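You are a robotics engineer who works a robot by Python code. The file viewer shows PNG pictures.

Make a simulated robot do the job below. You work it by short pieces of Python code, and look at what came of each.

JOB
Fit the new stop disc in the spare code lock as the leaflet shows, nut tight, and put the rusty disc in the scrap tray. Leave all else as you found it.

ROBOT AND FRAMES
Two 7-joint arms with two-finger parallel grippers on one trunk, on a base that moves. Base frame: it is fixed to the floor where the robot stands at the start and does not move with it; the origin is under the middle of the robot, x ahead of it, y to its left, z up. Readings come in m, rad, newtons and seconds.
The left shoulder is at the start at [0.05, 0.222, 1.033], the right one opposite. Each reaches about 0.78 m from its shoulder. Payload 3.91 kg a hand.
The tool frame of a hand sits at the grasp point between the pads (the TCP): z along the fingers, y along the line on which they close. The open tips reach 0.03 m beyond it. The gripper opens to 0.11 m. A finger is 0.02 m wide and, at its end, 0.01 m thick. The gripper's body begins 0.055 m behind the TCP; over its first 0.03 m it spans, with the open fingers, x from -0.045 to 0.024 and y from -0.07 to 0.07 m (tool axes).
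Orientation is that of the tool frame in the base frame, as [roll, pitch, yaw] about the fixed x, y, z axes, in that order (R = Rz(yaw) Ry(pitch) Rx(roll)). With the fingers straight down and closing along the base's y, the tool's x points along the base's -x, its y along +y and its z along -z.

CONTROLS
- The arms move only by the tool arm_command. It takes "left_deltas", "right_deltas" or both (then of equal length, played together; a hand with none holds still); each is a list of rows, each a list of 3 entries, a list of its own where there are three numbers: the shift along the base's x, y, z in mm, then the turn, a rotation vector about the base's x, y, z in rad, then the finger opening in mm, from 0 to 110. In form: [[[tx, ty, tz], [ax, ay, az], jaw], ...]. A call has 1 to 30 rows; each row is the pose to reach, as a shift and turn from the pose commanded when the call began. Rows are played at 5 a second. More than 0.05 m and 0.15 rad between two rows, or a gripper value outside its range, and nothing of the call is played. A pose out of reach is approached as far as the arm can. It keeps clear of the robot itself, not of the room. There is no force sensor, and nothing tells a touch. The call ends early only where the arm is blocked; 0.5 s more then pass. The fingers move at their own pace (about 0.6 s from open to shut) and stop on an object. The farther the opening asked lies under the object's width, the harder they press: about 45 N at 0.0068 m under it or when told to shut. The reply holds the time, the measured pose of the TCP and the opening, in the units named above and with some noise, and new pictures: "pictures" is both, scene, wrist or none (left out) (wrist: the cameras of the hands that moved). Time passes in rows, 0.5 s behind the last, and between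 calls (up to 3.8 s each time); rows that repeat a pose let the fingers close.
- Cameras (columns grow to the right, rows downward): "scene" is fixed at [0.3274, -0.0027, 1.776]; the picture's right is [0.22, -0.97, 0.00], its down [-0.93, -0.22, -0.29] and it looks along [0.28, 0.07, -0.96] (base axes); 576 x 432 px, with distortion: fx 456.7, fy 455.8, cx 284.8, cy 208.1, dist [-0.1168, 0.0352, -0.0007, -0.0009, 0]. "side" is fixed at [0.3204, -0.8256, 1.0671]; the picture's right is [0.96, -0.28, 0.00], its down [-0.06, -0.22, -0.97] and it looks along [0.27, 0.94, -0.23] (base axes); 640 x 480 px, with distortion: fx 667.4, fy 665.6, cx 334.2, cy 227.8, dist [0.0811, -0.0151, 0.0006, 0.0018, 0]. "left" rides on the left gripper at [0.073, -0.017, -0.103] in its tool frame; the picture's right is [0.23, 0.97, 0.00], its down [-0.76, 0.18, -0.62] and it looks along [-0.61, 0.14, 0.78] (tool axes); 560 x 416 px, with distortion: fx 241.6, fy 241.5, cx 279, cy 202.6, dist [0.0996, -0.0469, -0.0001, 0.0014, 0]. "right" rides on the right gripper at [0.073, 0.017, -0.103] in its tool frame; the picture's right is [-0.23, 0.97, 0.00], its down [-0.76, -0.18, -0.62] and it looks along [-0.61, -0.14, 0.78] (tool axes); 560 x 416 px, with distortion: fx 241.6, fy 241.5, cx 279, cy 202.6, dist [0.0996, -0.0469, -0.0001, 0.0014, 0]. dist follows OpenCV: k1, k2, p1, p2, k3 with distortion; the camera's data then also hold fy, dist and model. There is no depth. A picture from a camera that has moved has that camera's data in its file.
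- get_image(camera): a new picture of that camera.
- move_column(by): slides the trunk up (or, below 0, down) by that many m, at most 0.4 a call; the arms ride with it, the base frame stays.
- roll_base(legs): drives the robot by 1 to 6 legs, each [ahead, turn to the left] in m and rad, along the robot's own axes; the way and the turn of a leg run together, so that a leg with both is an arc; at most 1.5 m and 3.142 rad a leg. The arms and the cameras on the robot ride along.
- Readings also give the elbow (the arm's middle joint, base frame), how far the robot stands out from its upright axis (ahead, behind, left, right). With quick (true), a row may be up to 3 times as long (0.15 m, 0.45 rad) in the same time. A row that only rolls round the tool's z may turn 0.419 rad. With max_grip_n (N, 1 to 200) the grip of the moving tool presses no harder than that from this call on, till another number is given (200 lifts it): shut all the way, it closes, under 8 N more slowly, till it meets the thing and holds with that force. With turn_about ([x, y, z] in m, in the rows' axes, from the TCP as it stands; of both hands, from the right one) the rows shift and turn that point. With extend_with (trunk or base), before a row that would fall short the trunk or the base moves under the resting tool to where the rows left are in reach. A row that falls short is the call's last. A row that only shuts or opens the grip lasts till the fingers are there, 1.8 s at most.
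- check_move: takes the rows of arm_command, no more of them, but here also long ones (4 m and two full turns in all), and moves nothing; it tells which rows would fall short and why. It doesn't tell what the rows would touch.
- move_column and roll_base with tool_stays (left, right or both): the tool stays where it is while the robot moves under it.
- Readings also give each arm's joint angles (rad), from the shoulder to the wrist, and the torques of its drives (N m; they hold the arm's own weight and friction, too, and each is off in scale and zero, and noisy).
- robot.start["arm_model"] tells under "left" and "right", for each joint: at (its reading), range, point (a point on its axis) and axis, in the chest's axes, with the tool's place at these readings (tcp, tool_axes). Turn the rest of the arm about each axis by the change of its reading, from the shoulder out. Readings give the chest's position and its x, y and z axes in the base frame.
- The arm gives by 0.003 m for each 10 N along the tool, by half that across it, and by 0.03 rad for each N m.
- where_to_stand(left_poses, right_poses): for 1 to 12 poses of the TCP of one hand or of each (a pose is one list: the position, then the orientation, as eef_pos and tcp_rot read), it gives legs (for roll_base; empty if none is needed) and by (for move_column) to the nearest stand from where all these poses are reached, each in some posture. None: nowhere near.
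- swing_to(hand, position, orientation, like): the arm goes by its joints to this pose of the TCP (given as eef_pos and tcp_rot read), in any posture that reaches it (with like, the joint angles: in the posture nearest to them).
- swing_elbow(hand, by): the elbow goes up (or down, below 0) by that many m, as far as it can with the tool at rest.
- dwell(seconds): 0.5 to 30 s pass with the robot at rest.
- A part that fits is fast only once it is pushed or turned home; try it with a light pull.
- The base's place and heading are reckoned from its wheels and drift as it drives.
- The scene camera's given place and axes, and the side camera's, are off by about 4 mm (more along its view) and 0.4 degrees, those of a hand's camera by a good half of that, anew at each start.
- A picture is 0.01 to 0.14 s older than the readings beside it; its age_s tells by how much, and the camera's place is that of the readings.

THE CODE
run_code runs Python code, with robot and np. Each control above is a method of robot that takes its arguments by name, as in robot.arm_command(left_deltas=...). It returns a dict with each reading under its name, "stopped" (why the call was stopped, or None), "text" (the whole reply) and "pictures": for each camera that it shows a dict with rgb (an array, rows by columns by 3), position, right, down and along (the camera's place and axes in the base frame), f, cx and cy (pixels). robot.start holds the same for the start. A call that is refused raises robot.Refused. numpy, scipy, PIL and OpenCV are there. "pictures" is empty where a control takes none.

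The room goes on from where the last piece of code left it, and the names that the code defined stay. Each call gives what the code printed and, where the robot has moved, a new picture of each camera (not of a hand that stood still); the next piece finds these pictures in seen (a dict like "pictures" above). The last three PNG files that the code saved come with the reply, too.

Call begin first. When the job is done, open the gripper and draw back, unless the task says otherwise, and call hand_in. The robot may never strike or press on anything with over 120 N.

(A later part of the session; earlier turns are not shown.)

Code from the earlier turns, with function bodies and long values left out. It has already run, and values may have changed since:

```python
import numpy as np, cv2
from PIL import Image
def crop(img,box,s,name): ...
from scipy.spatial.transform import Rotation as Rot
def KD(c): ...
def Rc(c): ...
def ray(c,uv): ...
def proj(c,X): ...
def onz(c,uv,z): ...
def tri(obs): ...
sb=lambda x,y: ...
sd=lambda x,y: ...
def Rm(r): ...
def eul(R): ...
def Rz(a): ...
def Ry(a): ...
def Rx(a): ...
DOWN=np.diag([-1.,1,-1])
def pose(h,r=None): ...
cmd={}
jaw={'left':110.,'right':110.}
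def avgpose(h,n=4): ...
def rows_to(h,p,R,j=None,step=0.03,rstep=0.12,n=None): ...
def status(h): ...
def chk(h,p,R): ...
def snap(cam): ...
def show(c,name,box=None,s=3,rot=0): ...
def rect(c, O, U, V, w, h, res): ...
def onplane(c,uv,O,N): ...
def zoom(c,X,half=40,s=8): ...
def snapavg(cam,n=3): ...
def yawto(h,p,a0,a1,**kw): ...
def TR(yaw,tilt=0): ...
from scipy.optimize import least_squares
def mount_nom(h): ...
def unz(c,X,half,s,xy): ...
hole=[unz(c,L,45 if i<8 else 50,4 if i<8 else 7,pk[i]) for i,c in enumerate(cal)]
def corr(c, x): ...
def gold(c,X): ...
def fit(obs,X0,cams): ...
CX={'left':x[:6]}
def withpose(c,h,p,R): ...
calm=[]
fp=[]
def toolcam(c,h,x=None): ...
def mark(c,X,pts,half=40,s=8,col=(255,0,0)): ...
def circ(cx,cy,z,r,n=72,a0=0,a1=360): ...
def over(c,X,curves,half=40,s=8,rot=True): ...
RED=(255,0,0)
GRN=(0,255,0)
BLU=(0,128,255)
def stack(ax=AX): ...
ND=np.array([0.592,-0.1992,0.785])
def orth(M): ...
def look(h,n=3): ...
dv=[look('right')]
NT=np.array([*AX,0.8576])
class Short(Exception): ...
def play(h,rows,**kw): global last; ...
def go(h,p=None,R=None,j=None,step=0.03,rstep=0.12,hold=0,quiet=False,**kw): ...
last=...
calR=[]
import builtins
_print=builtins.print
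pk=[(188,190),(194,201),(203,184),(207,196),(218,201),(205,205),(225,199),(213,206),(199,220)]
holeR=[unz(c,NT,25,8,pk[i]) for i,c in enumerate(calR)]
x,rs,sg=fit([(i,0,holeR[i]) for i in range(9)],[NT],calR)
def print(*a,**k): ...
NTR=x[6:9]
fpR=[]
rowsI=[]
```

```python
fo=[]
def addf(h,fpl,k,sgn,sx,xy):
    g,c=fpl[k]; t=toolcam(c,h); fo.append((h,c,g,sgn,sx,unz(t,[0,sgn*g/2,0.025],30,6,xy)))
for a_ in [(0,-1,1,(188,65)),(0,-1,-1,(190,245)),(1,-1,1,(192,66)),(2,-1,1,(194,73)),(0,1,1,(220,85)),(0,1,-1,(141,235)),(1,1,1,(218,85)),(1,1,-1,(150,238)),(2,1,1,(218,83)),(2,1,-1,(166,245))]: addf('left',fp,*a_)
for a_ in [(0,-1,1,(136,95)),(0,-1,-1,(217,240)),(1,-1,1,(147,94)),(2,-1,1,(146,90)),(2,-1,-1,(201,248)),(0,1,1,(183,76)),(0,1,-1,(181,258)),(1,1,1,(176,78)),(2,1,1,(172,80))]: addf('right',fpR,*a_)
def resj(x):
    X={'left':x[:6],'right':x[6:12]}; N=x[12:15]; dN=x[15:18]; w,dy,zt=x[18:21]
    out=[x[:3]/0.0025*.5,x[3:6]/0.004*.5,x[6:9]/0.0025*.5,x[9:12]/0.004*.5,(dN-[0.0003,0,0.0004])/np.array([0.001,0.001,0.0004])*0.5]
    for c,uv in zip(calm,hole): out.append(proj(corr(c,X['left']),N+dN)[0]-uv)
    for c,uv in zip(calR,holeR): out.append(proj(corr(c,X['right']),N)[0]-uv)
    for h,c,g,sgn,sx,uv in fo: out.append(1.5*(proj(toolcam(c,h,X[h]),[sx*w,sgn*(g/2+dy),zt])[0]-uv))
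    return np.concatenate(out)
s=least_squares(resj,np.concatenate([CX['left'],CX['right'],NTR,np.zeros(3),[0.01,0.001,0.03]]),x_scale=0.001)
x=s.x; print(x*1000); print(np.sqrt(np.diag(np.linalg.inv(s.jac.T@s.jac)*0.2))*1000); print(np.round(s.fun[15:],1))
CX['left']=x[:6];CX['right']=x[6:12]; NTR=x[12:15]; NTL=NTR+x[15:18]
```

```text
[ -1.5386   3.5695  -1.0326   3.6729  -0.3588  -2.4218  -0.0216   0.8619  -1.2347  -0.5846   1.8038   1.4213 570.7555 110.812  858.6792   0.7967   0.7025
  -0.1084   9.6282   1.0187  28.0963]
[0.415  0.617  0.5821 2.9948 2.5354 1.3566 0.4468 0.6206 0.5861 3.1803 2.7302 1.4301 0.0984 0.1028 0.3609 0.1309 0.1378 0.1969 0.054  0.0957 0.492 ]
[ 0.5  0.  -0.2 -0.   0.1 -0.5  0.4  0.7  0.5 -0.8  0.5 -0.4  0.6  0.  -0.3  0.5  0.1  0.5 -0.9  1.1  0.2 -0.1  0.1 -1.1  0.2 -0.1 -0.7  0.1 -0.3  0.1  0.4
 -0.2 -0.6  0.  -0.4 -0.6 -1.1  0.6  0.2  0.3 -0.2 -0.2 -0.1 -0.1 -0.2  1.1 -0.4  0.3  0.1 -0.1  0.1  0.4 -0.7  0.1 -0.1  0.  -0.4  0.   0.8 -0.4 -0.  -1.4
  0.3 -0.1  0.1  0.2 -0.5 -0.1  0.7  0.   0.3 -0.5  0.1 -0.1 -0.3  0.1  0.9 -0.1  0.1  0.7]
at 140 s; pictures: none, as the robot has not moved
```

```python
def cc(c): return corr(c,CX[c['h']])
def unr(c,X,half,s,xy):
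    n=2*half*s; return unz(c,X,half,s,(n-xy[0],n-xy[1]))
pks={1:[(243,268),(268,292),(388,268),(458,213),(331,280),(355,328),(278,402),(266,354)],
2:[(790-630,296),(860-630,306),(984-630,240),(1022-630,176),(920-630,277),(991-630,307),(972-630,390),(896-630,355)],
3:[(184,430),(246,382),(298,238),(288,156),(266,300),(346,273),(376,345),(303,382)],
4:[(390,510),(365,425),(250,305),(182,302),(300,373),(290,282),(355,278),(367,360)]}
ob=[(cc(dv[i]),[unr(dv[i],ND,45,7,p) for p in pks[i]]) for i in pks]
def dpts(Ro,Ri,ha,s):
    u=lambda a:np.array([np.cos(a),np.sin(a),0])
    A=ha-np.pi/4;B=-ha-np.pi/4
    return np.array([Ro*u(A),Ri*u(A),Ri*u(B),Ro*u(B),[s,-s,0],[-s,-s,0],[-s,s,0],[s,s,0]])
def rd(x):
    Pw=dpts(*x[6:10])@Rot.from_rotvec(x[3:6]).as_matrix().T+x[:3]
    return np.concatenate([(proj(c,Pw)-np.array(u)).ravel() for c,u in ob])
s=least_squares(rd,[*ND,-0.6,0,0,0.0175,0.01,0.96,0.004],x_scale=[.001]*3+[.05]*3+[.001,.001,.05,.001]); xd=s.x
print(xd,np.degrees(xd[8]),np.std(s.fun)); RD=Rot.from_rotvec(xd[3:6]).as_matrix(); print(RD)
def outline(Ro=0.0175,Ri=0.01,ha=np.radians(55),n=40):
    a=np.linspace(ha-np.pi/4,2*np.pi-ha-np.pi/4,n); b=np.linspace(-ha-np.pi/4,ha-np.pi/4,n//3)
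    return np.r_[np.c_[Ro*np.cos(a),Ro*np.sin(a),0*a],np.c_[Ri*np.cos(b),Ri*np.sin(b),0*b]]
def dens(Pl,d=0.001):
    out=[]
    for a,b in zip(Pl,np.roll(Pl,-1,0)):
        n=max(1,int(np.linalg.norm(b-a)/d)); out+=[a+(b-a)*i/n for i in range(n)]
    return np.array(out)
def sq(s): return np.array([[s,-s,0],[-s,-s,0],[-s,s,0],[s,s,0]])
ol=dens(outline(*xd[6:9])); hl=dens(sq(xd[9]))
cur=[(ol@RD.T+xd[:3],RED),(hl@RD.T+xd[:3],GRN),((ol-[0,0,0.0025])@RD.T+xd[:3],BLU)]
Image.fromarray(np.vstack([np.hstack([over(cc(c),ND,cur,45,7) for c in dv[i:i+2]]) for i in (1,3)])).save('a.png')
# cross bar corners / rail
for nm,o in {'bar +y near':[(1,(358,592)),(2,(510,467)),(3,(503,283))],'bar -y far':[(2,(527,252)),(3,(388,123)),(4,(115,222))]}.items():
    print(nm,tri([(cc(dv[i]),unr(dv[i],ND,45,7,p)) for i,p in o]))
print('lowest',((ol-[0,0,0.0025])@RD.T+xd[:3])[:,2].min())
```

```text
[ 0.5918 -0.1985  0.783  -0.6305  0.2304  0.0346  0.0179  0.0099  0.9785  0.0043] 56.06632380748945 0.5288226199594811
[[ 0.9739 -0.102   0.2029]
 [-0.0378  0.808   0.5879]
 [-0.2239 -0.5802  0.7831]]
bar +y near (array([ 0.5702, -0.1966,  0.7794]), [array([-0.5, -0.8]), array([1.7, 0.9]), array([-1.2,  0.4])])
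bar -y far (array([ 0.5753, -0.2179,  0.7804]), [array([-0.2,  0.2]), array([ 0.3, -0.6]), array([0.2, 0.5])])
lowest 0.7699269553813193
at 140 s; pictures: a.png
```

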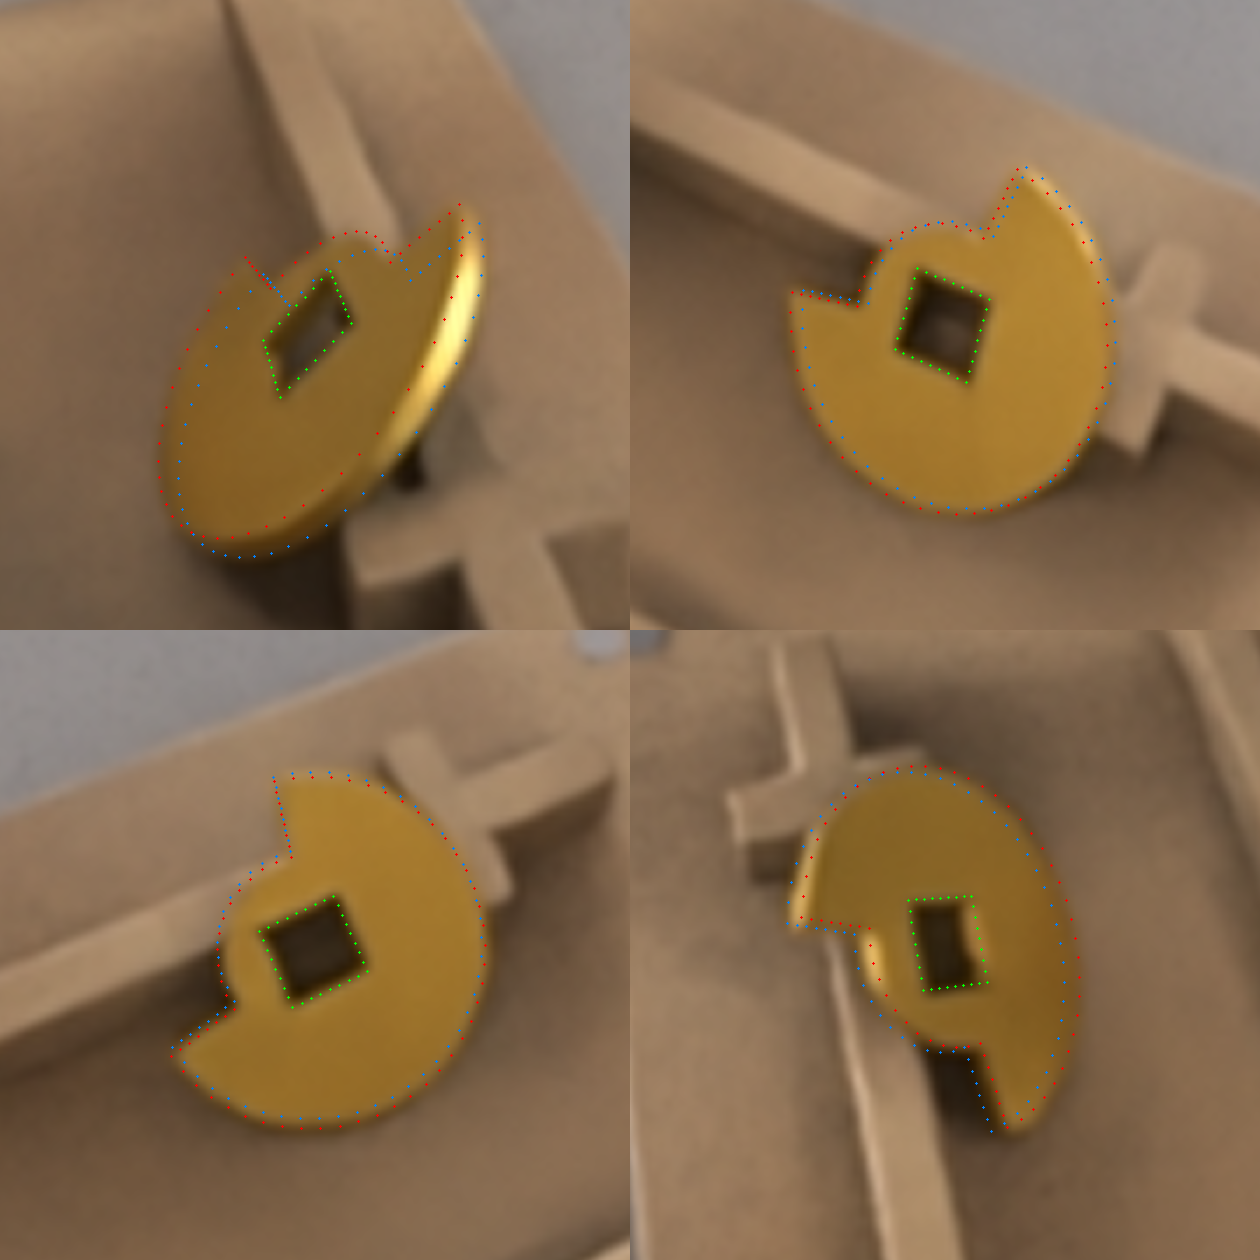

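```python
go('right',[0.65,-0.05,0.90],DOWN,j=100,quiet=True)
go('right',[0.65,-0.175,0.87],DOWN,hold=3); r1=look('right')
go('right',[0.64,-0.125,0.87],DOWN,hold=3); r2=look('right')
def top(c,cx,cy,z,w=0.06,h=0.06,res=0.0001,grid=0.01,curves=()):
    im=rect(c,np.array([cx,cy,z]),np.array([0,-1.,0]),np.array([1.,0,0]),w,h,res).copy()
    px=lambda x,y:(int(round((cy+w/2-y)/res)),int(round((cx+h/2-x)/res)))
    if grid:
        for x in np.arange(np.ceil((cx-h/2)/grid),np.floor((cx+h/2)/grid)+1)*grid:
            cv2.putText(im,'%d'%round(x*1000),(2,px(x,0)[1]+4),0,0.4,(0,255,255),1)
            for y in np.arange(np.ceil((cy-w/2)/grid),np.floor((cy+w/2)/grid)+1)*grid:
                cv2.drawMarker(im,px(x,y),(0,255,255),cv2.MARKER_CROSS,5,1)
        for y in np.arange(np.ceil((cy-w/2)/grid),np.floor((cy+w/2)/grid)+1)*grid:
            cv2.putText(im,'%d'%round(y*1000),(px(0,y)[0]-15,12),0,0.4,(0,255,255),1)
    for pts,col in curves:
        for p in pts: cv2.circle(im,px(p[0],p[1]),1,col,-1)
    return im
Image.fromarray(np.hstack([top(cc(c),0.605,-0.16,0.780,0.14,0.12,0.0002) for c in (r1,r2)])).save('a.png')
```

```text
right t 143.1 pos [ 0.6502 -0.1741  0.8692] err mm [ 0.2  0.9 -0.8] rot err [ 0.001 -0.001  0.003] gap 0.0998 stopped None
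   q [1.545, 0.7, -1.524, 1.667, 1.552, -1.602, 0.962] tau [11.71, -0.43, 6.53, -0.54, 0.01, 0.14, 0.09]
right t 144.2 pos [ 0.641  -0.1234  0.871 ] err mm [1.  1.6 1. ] rot err [ 0.001 -0.001  0.001] gap 0.0998 stopped None
   q [1.539, 0.576, -1.513, 1.669, 1.546, -1.614, 1.086] tau [11.18, 0.7, 6.73, 0.05, 0.02, 0.23, -0.03]
at 144 s; pictures: scene, right, side, a.png
```

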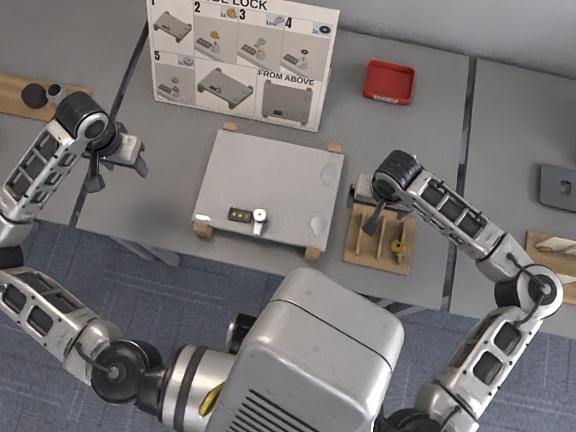

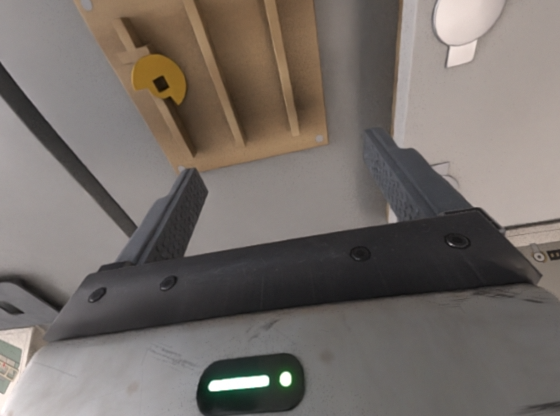

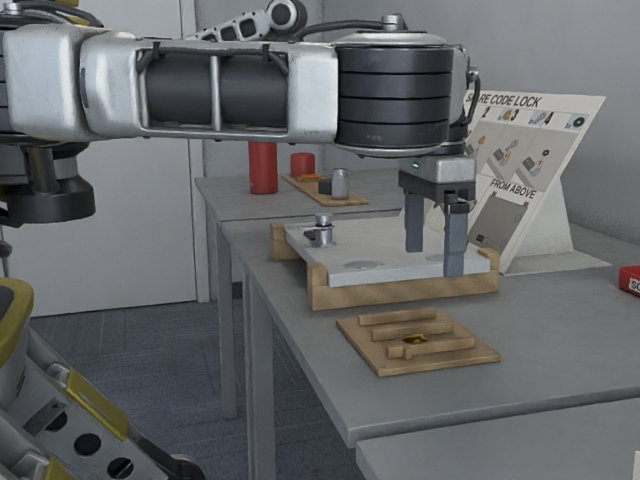

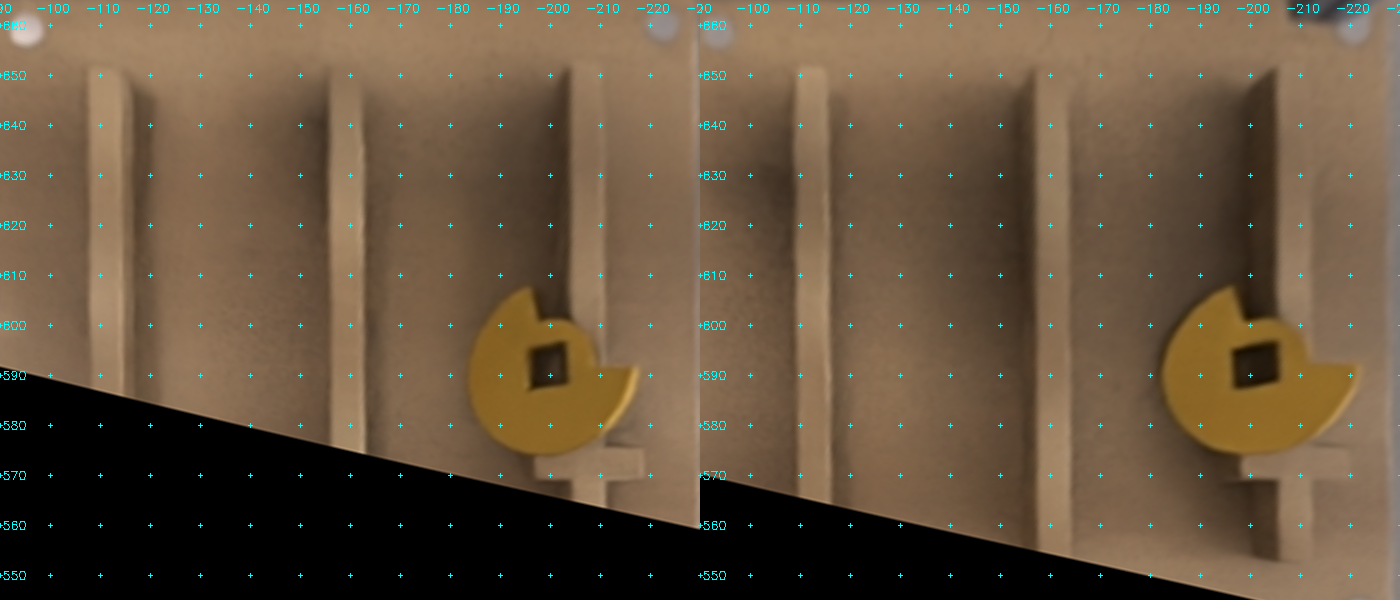

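```python
go('right',[0.635,-0.208,0.84],DOWN,j=0,hold=2)
go('right',[0.635,-0.208,0.817],DOWN,step=0.01,hold=2)
T=[]
for z in np.arange(0.816,0.8055,-0.001):
    go('right',[0.635,-0.208,z],hold=1,quiet=True); c=snapavg('right',2); T.append((z,c,last))
    print(round(z,4),last['right_eef_pos'],np.round(c['position'],4),last['right_joint torques'][:4])
    if last['right_eef_pos'][2]-z>0.003: break
go('right',[0.635,-0.208,0.83],hold=1)
def shift(c0,c1,box):
    f=lambda c:cv2.GaussianBlur(cv2.cvtColor(c['rgb'],cv2.COLOR_RGB2GRAY).astype('f4'),(0,0),1.0)
    a=f(c0);b=f(c1); u0,v0,u1,v1=box
    W=np.array([[1,0,u0],[0,1,v0]],'f4')
    cc_,W=cv2.findTransformECC(a[v0:v1,u0:u1],b,W,cv2.MOTION_TRANSLATION,(3,100,1e-6),None,1)
    return W[:,2]-[u0,v0]
u,v=proj(cc(dict(T[0][1],h='right')),xd[:3])[0].astype(int)
for z,c,r in T: print(round(z,4),shift(T[0][1],c,(u-40,max(v-40,12),u+40,v+35)),shift(T[0][1],c,(335,60,400,170)))
show(T[-1][1],'a.png',(150,0,450,230),4,180)
```

```text
right t 145.3 pos [ 0.6355 -0.2061  0.8398] err mm [ 0.5  1.9 -0.2] rot err [ 0.003 -0.004  0.002] gap 0.0001 stopped None
   q [1.466, 0.813, -1.517, 1.747, 1.496, -1.557, 0.925] tau [10.55, -0.17, 6.39, -0.03, -0.09, 0.06, 0.13]
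right t 146.4 pos [ 0.6356 -0.207   0.8172] err mm [0.6 1.  0.2] rot err [ 0.002 -0.003 -0.001] gap 0.0001 stopped None
   q [1.422, 0.808, -1.534, 1.737, 1.457, -1.517, 0.923] tau [10.43, 1.02, 6.68, 0.77, -0.03, 0.19, 0.04]
0.816 [0.6351, -0.2077, 0.8162] [ 0.5615 -0.1902  0.9195] [10.16, 0.11, 6.51, 0.13]
0.815 [0.6355, -0.2073, 0.8152] [ 0.5619 -0.1927  0.9188] [10.15, 1.13, 6.59, 0.2]
0.814 [0.6355, -0.2075, 0.8134] [ 0.5607 -0.192   0.9179] [10.33, 0.13, 6.49, 0.13]
0.813 [0.6355, -0.2074, 0.8133] [ 0.5607 -0.192   0.9178] [10.67, 0.12, 6.42, 0.56]
0.812 [0.6368, -0.207, 0.8122] [ 0.5612 -0.1918  0.9152] [10.39, 0.36, 6.69, 0.23]
0.811 [0.636, -0.2085, 0.8109] [ 0.5607 -0.1913  0.9143] [10.54, 0.06, 6.58, 0.26]
0.81 [0.6364, -0.2082, 0.812] [ 0.5612 -0.1911  0.9136] [10.5, 0.5, 6.53, 0.5]
0.809 [0.6364, -0.2081, 0.8116] [ 0.5612 -0.191   0.9132] [9.65, 0.03, 5.8, 0.07]
0.808 [0.6364, -0.2081, 0.8116] [ 0.5611 -0.191   0.9132] [8.89, -0.14, 5.43, 0.04]
right t 151.7 pos [ 0.6348 -0.2077  0.8297] err mm [-0.2  0.3 -0.3] rot err [ 0.002 -0.004 -0.001] gap 0.0001 stopped None
   q [1.438, 0.815, -1.515, 1.744, 1.471, -1.545, 0.922] tau [10.83, 0.8, 6.61, 0.34, 0.02, 0.17, 0.03]
0.816 [0. 0.] [0. 0.]
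0.815 [0.6084 0.267 ] [1.5199 1.2385]
0.814 [1.3785 0.255 ] [2.9454 1.4726]
0.813 [1.3586 0.4798] [3.2082 2.1715]
0.812 [1.2224 0.8722] [3.6042 2.9143]
0.811 [1.0978 1.3269] [4.2572 4.122 ]
0.81 [0.956 1.821] [4.7487 5.2932]
0.809 [0.7777 2.0059] [4.7554 5.4216]
0.808 [0.7829 1.9867] [4.7411 5.5726]
at 152 s; pictures: scene, right, side, a.png
```

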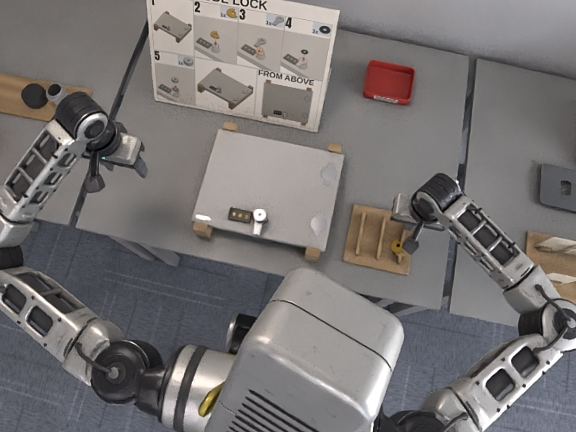

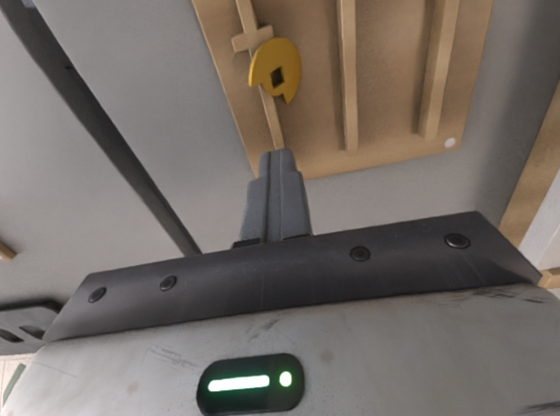

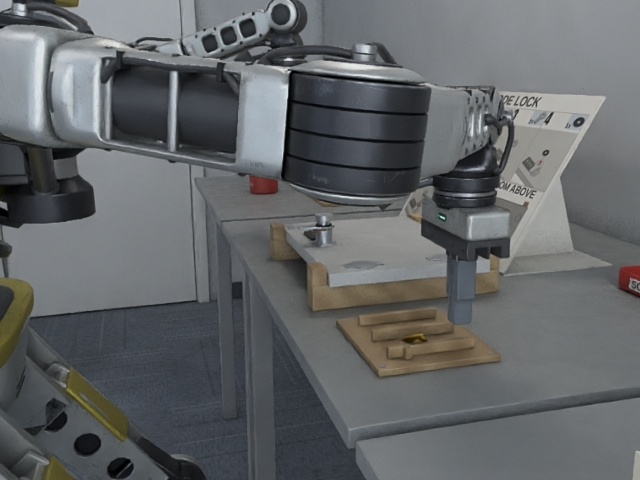

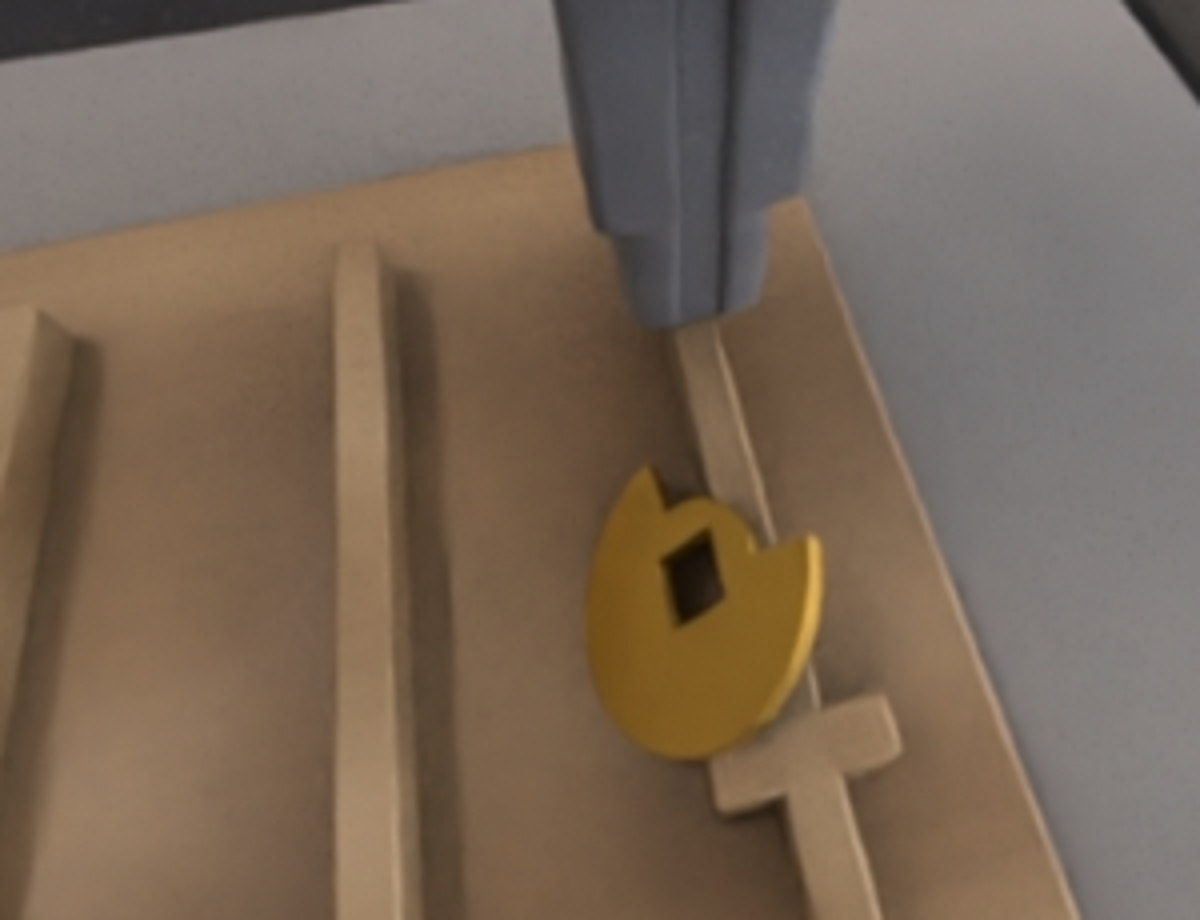

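```python
go('right',[0.592,-0.238,0.835],hold=1,quiet=True)
go('right',[0.591,-0.236,0.8118],step=0.008,hold=2)
ims=[]
for y in (-0.226,-0.220,-0.215):
    go('right',[0.591,y,0.8118],step=0.002,hold=1); c=look('right'); ims.append(over(cc(c),[0.592,-0.197,0.78],[],45,5))
Image.fromarray(np.hstack(ims)).save('a.png')
```

```text
right t 153.7 pos [ 0.5926 -0.2359  0.8113] err mm [ 1.6  0.1 -0.5] rot err [ 0.003 -0.003 -0.001] gap 0.0001 stopped None
   q [1.377, 0.977, -1.52, 1.929, 1.429, -1.504, 0.948] tau [8.93, 0.78, 6.41, 0.22, -0.03, 0.18, 0.09]
right t 155.0 pos [ 0.5908 -0.2262  0.8123] err mm [-0.2 -0.2  0.5] rot err [ 0.002 -0.004 -0.001] gap 0.0001 stopped None
   q [1.375, 0.951, -1.518, 1.934, 1.426, -1.51, 0.979] tau [8.8, 0.67, 6.43, 0.81, -0.05, 0.13, 0.08]
right t 156.1 pos [ 0.5905 -0.2203  0.8111] err mm [-0.5 -0.3 -0.7] rot err [ 0.002 -0.003  0.002] gap 0.0001 stopped None
   q [1.375, 0.932, -1.517, 1.929, 1.424, -1.513, 0.991] tau [9.28, 0.74, 6.56, 0.08, -0.01, 0.07, 0.08]
right t 157.1 pos [ 0.5904 -0.2145  0.8116] err mm [-0.6  0.5 -0.2] rot err [ 0.002 -0.004 -0.001] gap 0.0001 stopped None
   q [1.375, 0.922, -1.517, 1.932, 1.422, -1.517, 1.007] tau [9.1, 0.46, 6.33, 0.62, -0.05, 0.21, 0.04]
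at 157 s; pictures: scene, right, side, a.png
```

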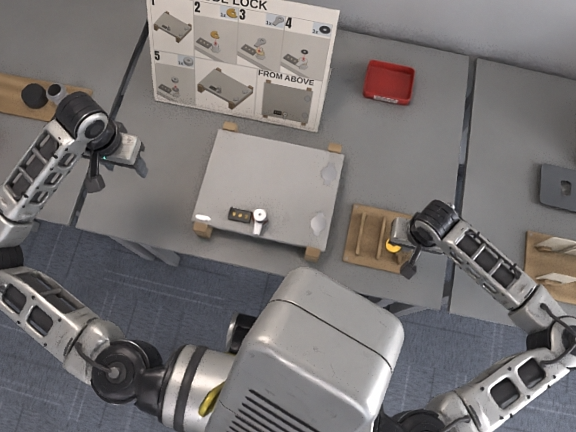

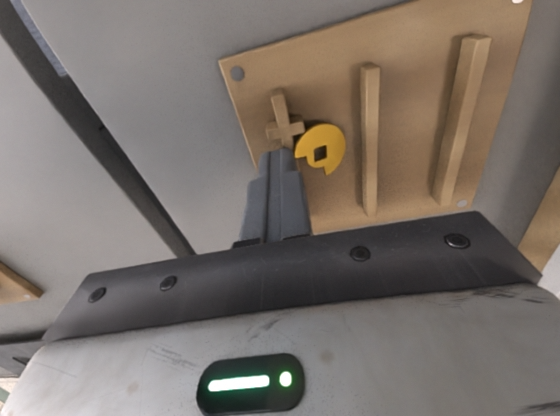

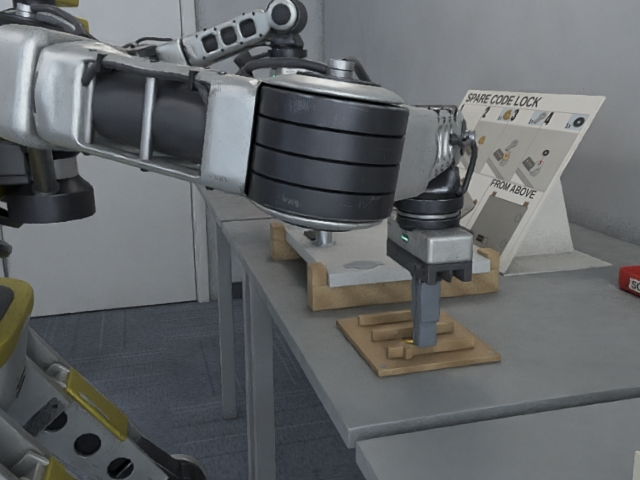

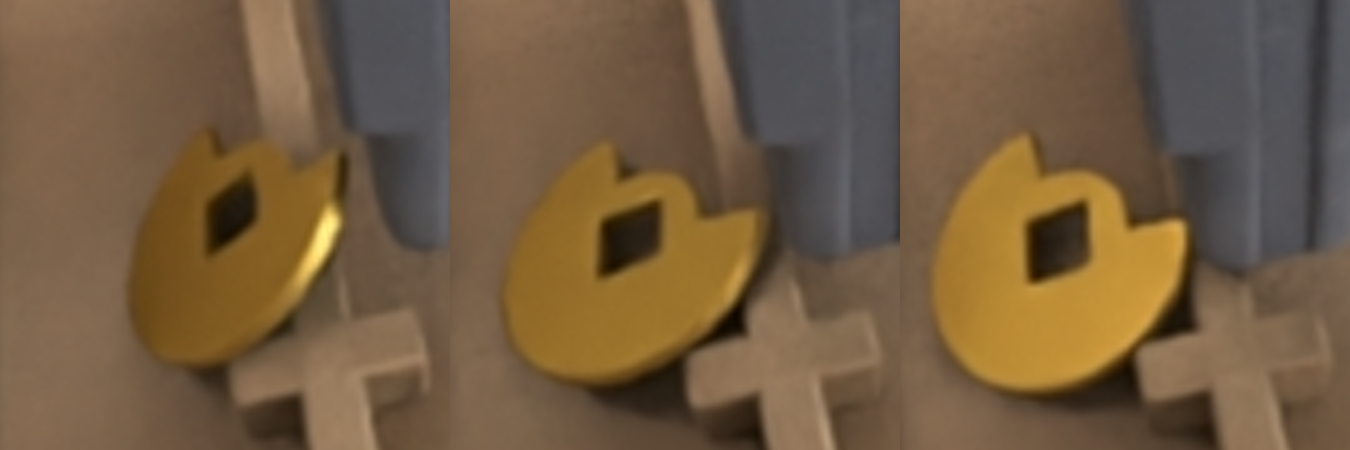

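```python
ims=[]
go('right',[0.592,-0.211,0.8115],step=0.0015,hold=1); c=look('right'); ims.append(over(cc(c),[0.592,-0.19,0.775],[],45,5))
go('right',[0.592,-0.216,0.8125],step=0.002,hold=1); c=look('right'); ims.append(over(cc(c),[0.592,-0.19,0.775],[],45,5))
go('right',[0.592,-0.216,0.83],step=0.01,quiet=True)
go('right',[0.605,-0.19,0.835],j=60,hold=3); c=look('right'); ims.append(over(cc(c),[0.592,-0.19,0.775],[],45,5))
Image.fromarray(np.hstack(ims)).save('a.png')
Image.fromarray(top(cc(c),0.592,-0.185,0.773)).save('b.png')
```

```text
right t 158.1 pos [ 0.5936 -0.211   0.8116] err mm [1.6 0.  0.1] rot err [ 0.002 -0.003 -0.001] gap 0.0001 stopped None
   q [1.375, 0.906, -1.515, 1.925, 1.422, -1.518, 1.014] tau [9.56, 0.48, 6.45, 0.2, -0.01, 0.13, 0.04]
right t 158.9 pos [ 0.5922 -0.2162  0.8135] err mm [ 0.2 -0.2  1. ] rot err [ 0.003 -0.004  0.002] gap 0.0001 stopped None
   q [1.375, 0.925, -1.513, 1.934, 1.424, -1.518, 1.002] tau [8.89, 1.36, 6.42, 0.73, -0.03, 0.25, -0.01]
right t 160.6 pos [ 0.6051 -0.1905  0.8347] err mm [ 0.1 -0.5 -0.3] rot err [ 0.003 -0.003  0.002] gap 0.0604 stopped None
   q [1.415, 0.831, -1.48, 1.881, 1.463, -1.578, 1.038] tau [9.45, 1.17, 6.48, 0.83, -0.05, 0.23, 0.0]
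at 161 s; pictures: scene, right, side, a.png, b.png
```

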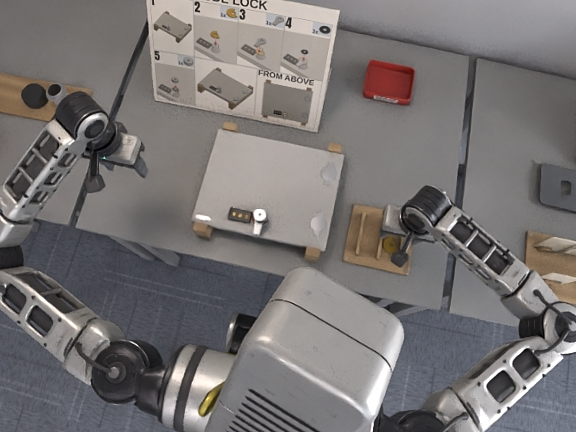

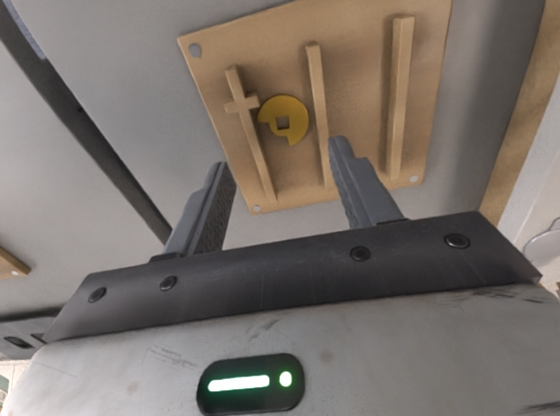

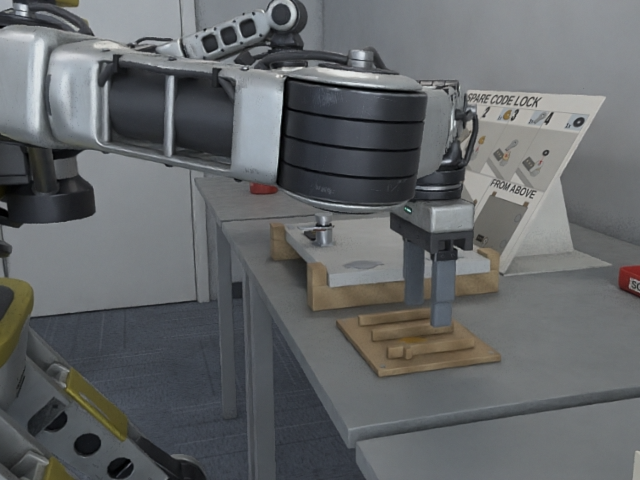

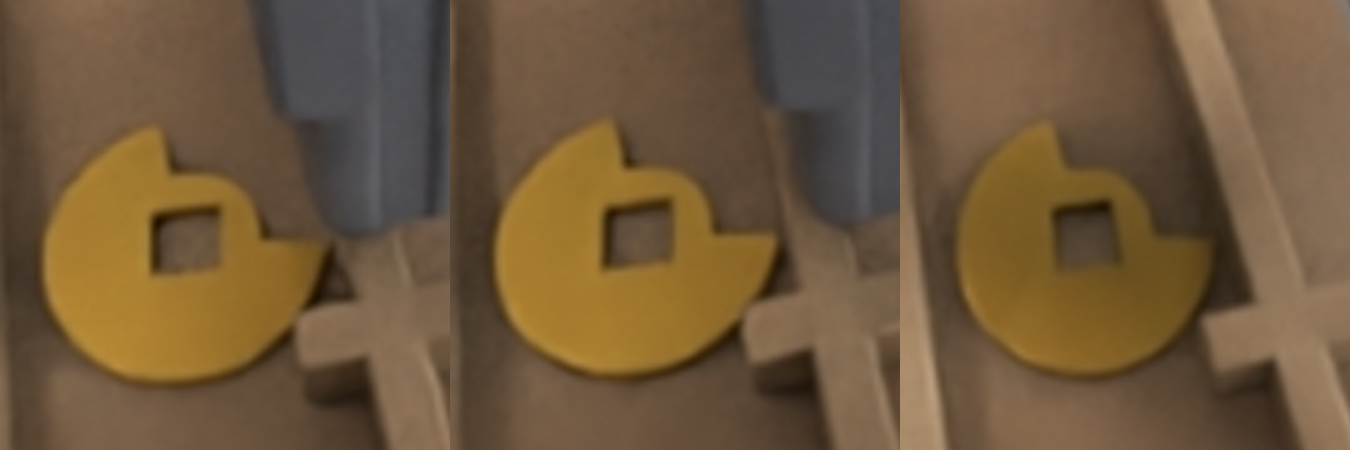

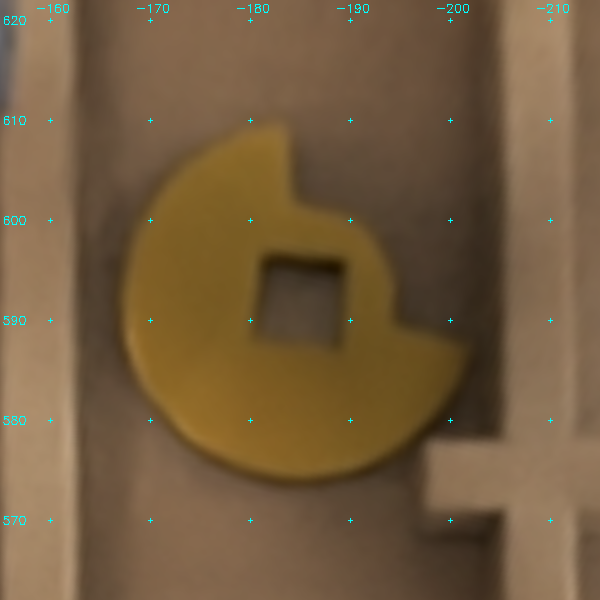

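```python
go('right',[0.60,-0.22,0.95],quiet=True)
go('right',[0.60,-0.28,1.03],quiet=True)
for c in calm: c['h']='left'
ims=[]
for c,N in [(calm[0],NTL),(calm[3],NTL),(calm[8],NTL),(calR[3],NTR),(calR[7],NTR),(calR[0],NTR)]:
    a=np.radians(np.arange(0,360,30))
    ims.append(top(cc(c),N[0],N[1],N[2],0.036,0.036,0.00008,grid=0,curves=[(np.c_[N[0]+0.0135*np.cos(a),N[1]+0.0135*np.sin(a)],RED)]))
Image.fromarray(np.vstack([np.hstack(ims[:3]),np.hstack(ims[3:])])).save('a.png')
Image.fromarray(np.hstack([over(cc(c),[*NTR[:2],0.84],[],45,8) for c in calR[4:6]])).save('b.png')
```

```text
at 163 s; pictures: scene, right, side, a.png, b.png
```

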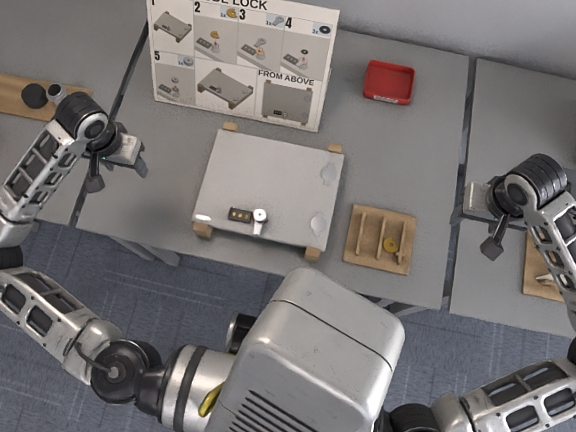

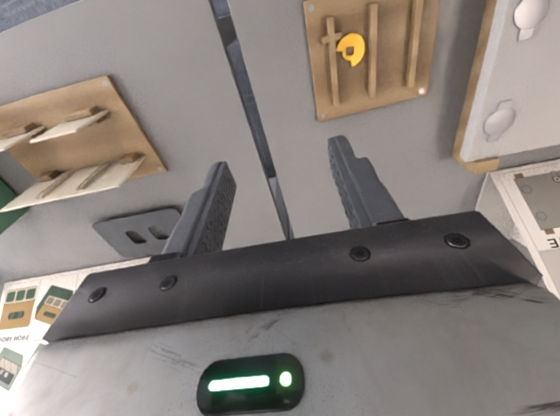

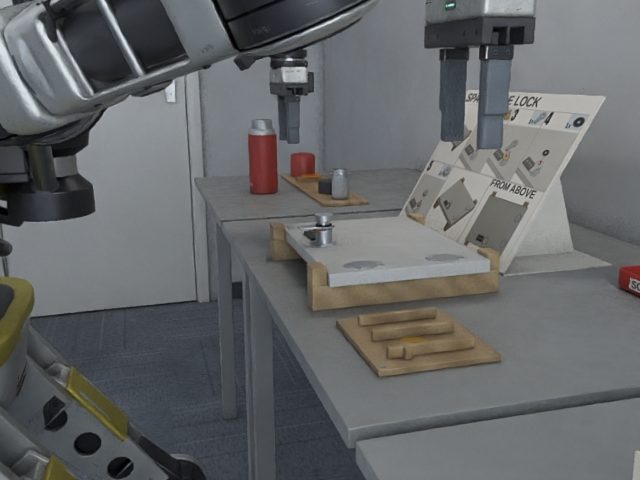

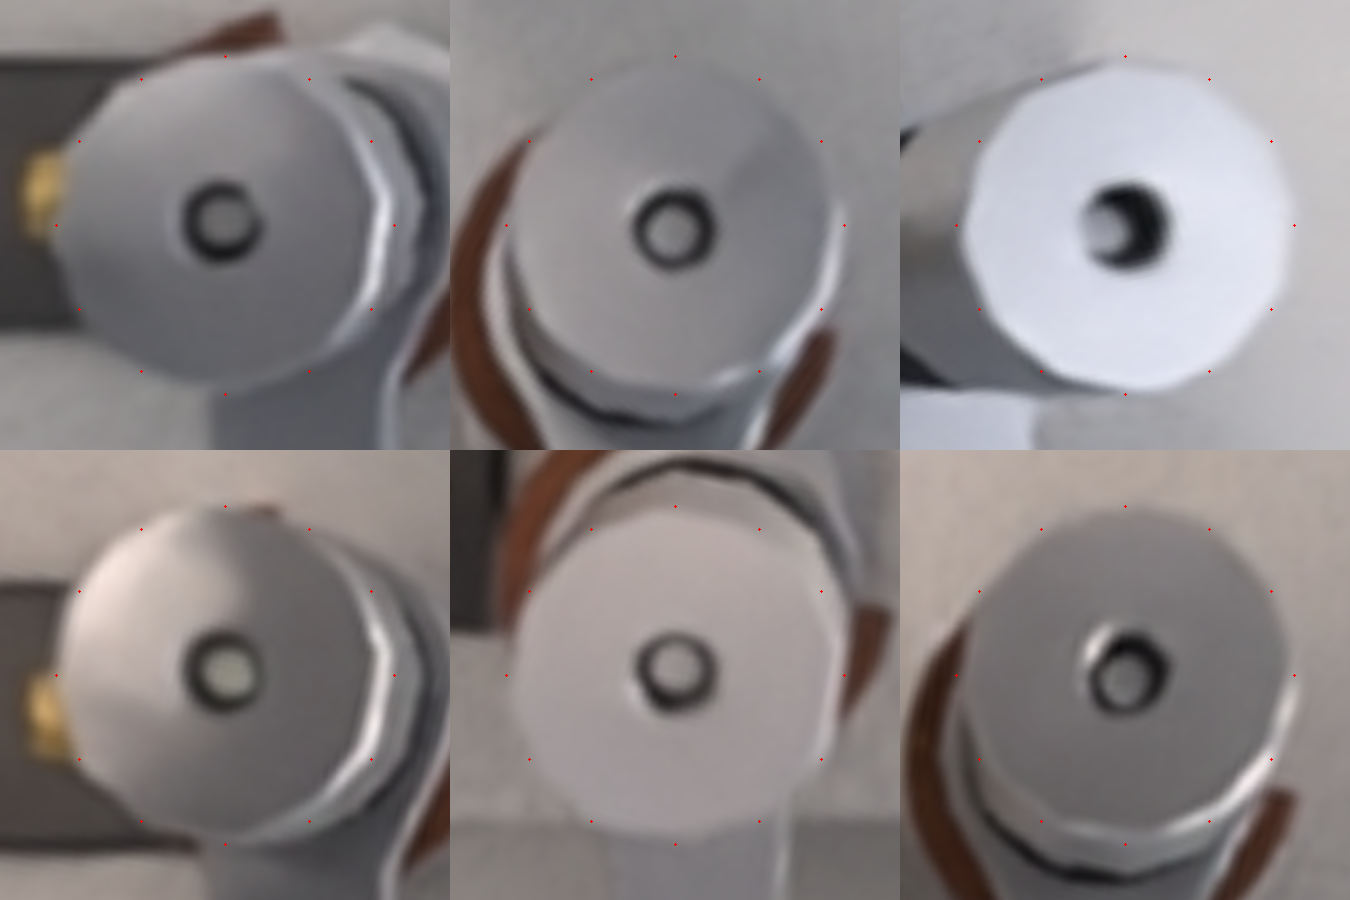

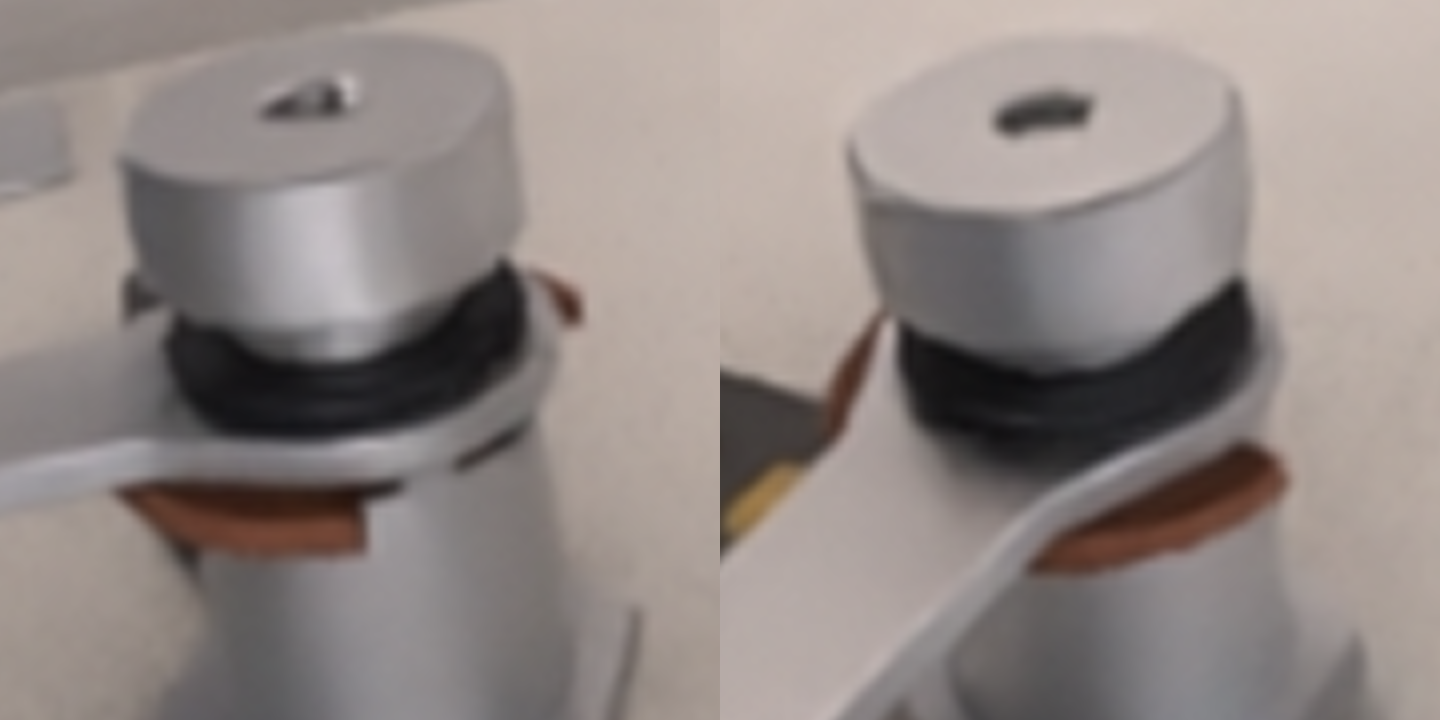

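```python
AL=np.array([0.5719,0.1114])
go('left',[*AL,0.92],DOWN,j=45,quiet=True)
YAW={'left':0.,'right':0.}
def roll(h,yaw,p=None,dps=0.14,hold=0,j=None,**kw):
    """turn about the vertical to yaw (deg, unwrapped), with an optional straight shift"""
    y0=YAW[h]; d=np.radians(yaw-y0); n=max(1,int(np.ceil(abs(d)/dps)))
    if j is not None: jaw[h]=float(j)
    pA=cmd[h][0].copy(); pB=pA if p is None else np.array(p,float)
    n=max(n,int(np.ceil(np.linalg.norm(pB-pA)/0.03)))
    per=max(1,min(26,int(2.9/max(abs(d)/n,1e-6))))
    i=0
    while i<n:
        m=min(per,n-i)
        rows=[[((pB-pA)*1000*k/n).tolist(),[0,0,d*k/n],jaw[h]] for k in range(1,m+1)]
        i+=m
        if i==n: rows+=[rows[-1]]*hold
        play(h,rows,**kw); YAW[h]=y0+(yaw-y0)*i/n
roll('left',-219); 
go('left',[*AL,0.879],step=0.01,hold=2)
c=look('left')
def tpts(c,pts):
    p,R=c['cmd']; return np.array(pts)@R.T+p
print('nut in tool frame from picture')
t=toolcam(c,'left')
Image.fromarray(over(t,[0,0,0.022],[(circ(0,0,0.020,0.013,48),RED),(circ(0,0,0.020,0.0033,16),RED)],50,8)).save('a.png')
```

```text
left t 173.4 pos [0.5711 0.1138 0.8778] err mm [-0.8  2.4 -1.2] rot err [-0.001  0.001  0.001] gap 0.0452 stopped None
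   q [1.384, 0.634, -1.342, 1.967, 1.478, -1.737, -2.51] tau [10.87, 1.25, 5.76, 0.31, -0.08, -0.1, 0.04]
nut in tool frame from picture
at 173 s; pictures: scene, left, side, a.png
```

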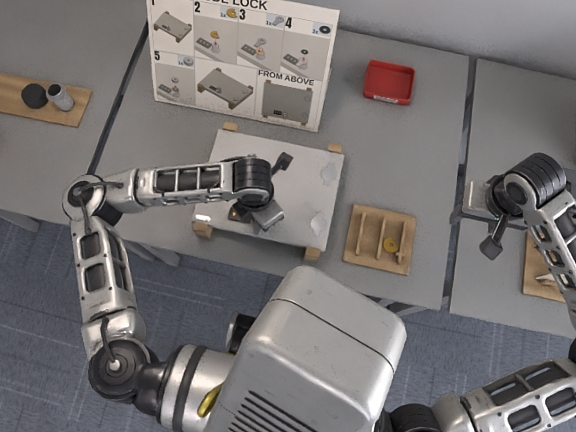

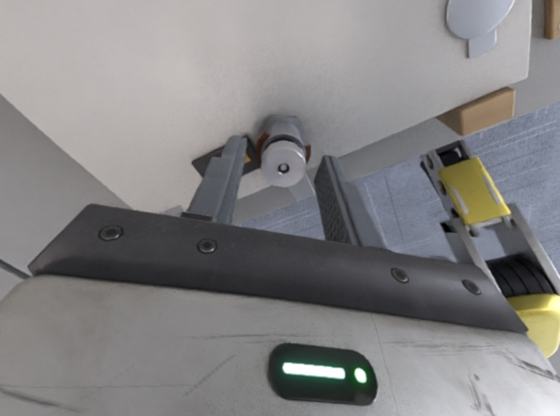

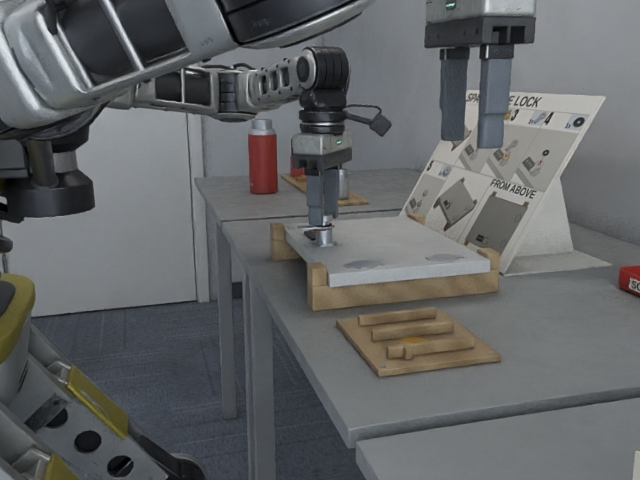

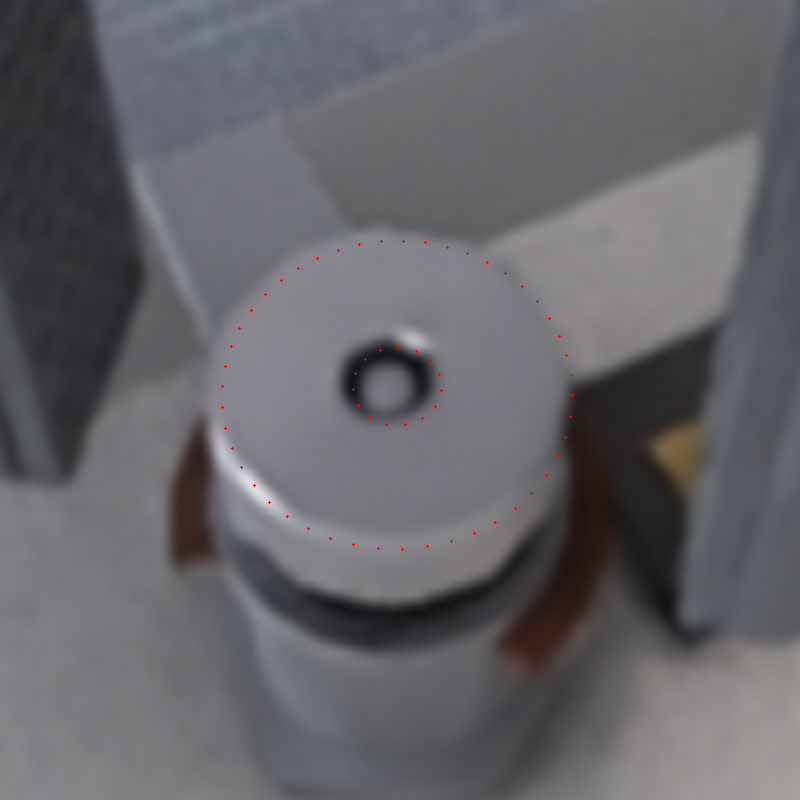

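```python
go('left',[AL[0]-0.0001,AL[1]-0.0005,0.879],quiet=True)
go('left',j=0,hold=5,max_grip_n=45)
for y in (-209,-199,-189,-179):
    roll('left',y,dps=0.06,hold=1); p,R=pose('left')
    print(y,last['left_joint torques'][6],last['left_finger_gap'],np.round(Rot.from_matrix(R@cmd['left'][1].T).as_rotvec(),3),np.round((p-cmd['left'][0])*1000,1))
c=look('left'); Image.fromarray(top(cc(c),*AL,0.841,0.09,0.09,0.00012)).save('a.png')
```

```text
left t 175.5 pos [0.5725 0.1119 0.8775] err mm [ 0.7  1.  -1.5] rot err [-0.002  0.     0.001] gap 0.0256 stopped None
   q [1.386, 0.63, -1.34, 1.963, 1.48, -1.737, -2.51] tau [11.24, 1.2, 5.75, 0.1, -0.16, -0.23, 0.1]
-209 0.19 0.0256 [-0.002  0.001 -0.005] [ 0.7  1.  -1.5]
-199 0.17 0.0256 [-0.001 -0.001 -0.004] [ 0.8  1.1 -1.5]
-189 0.19 0.0256 [-0.001  0.    -0.001] [ 0.8  1.2 -1.5]
-179 0.21 0.0256 [-0.001  0.001 -0.003] [ 0.8  1.2 -1.4]
at 179 s; pictures: scene, left, side, a.png
```

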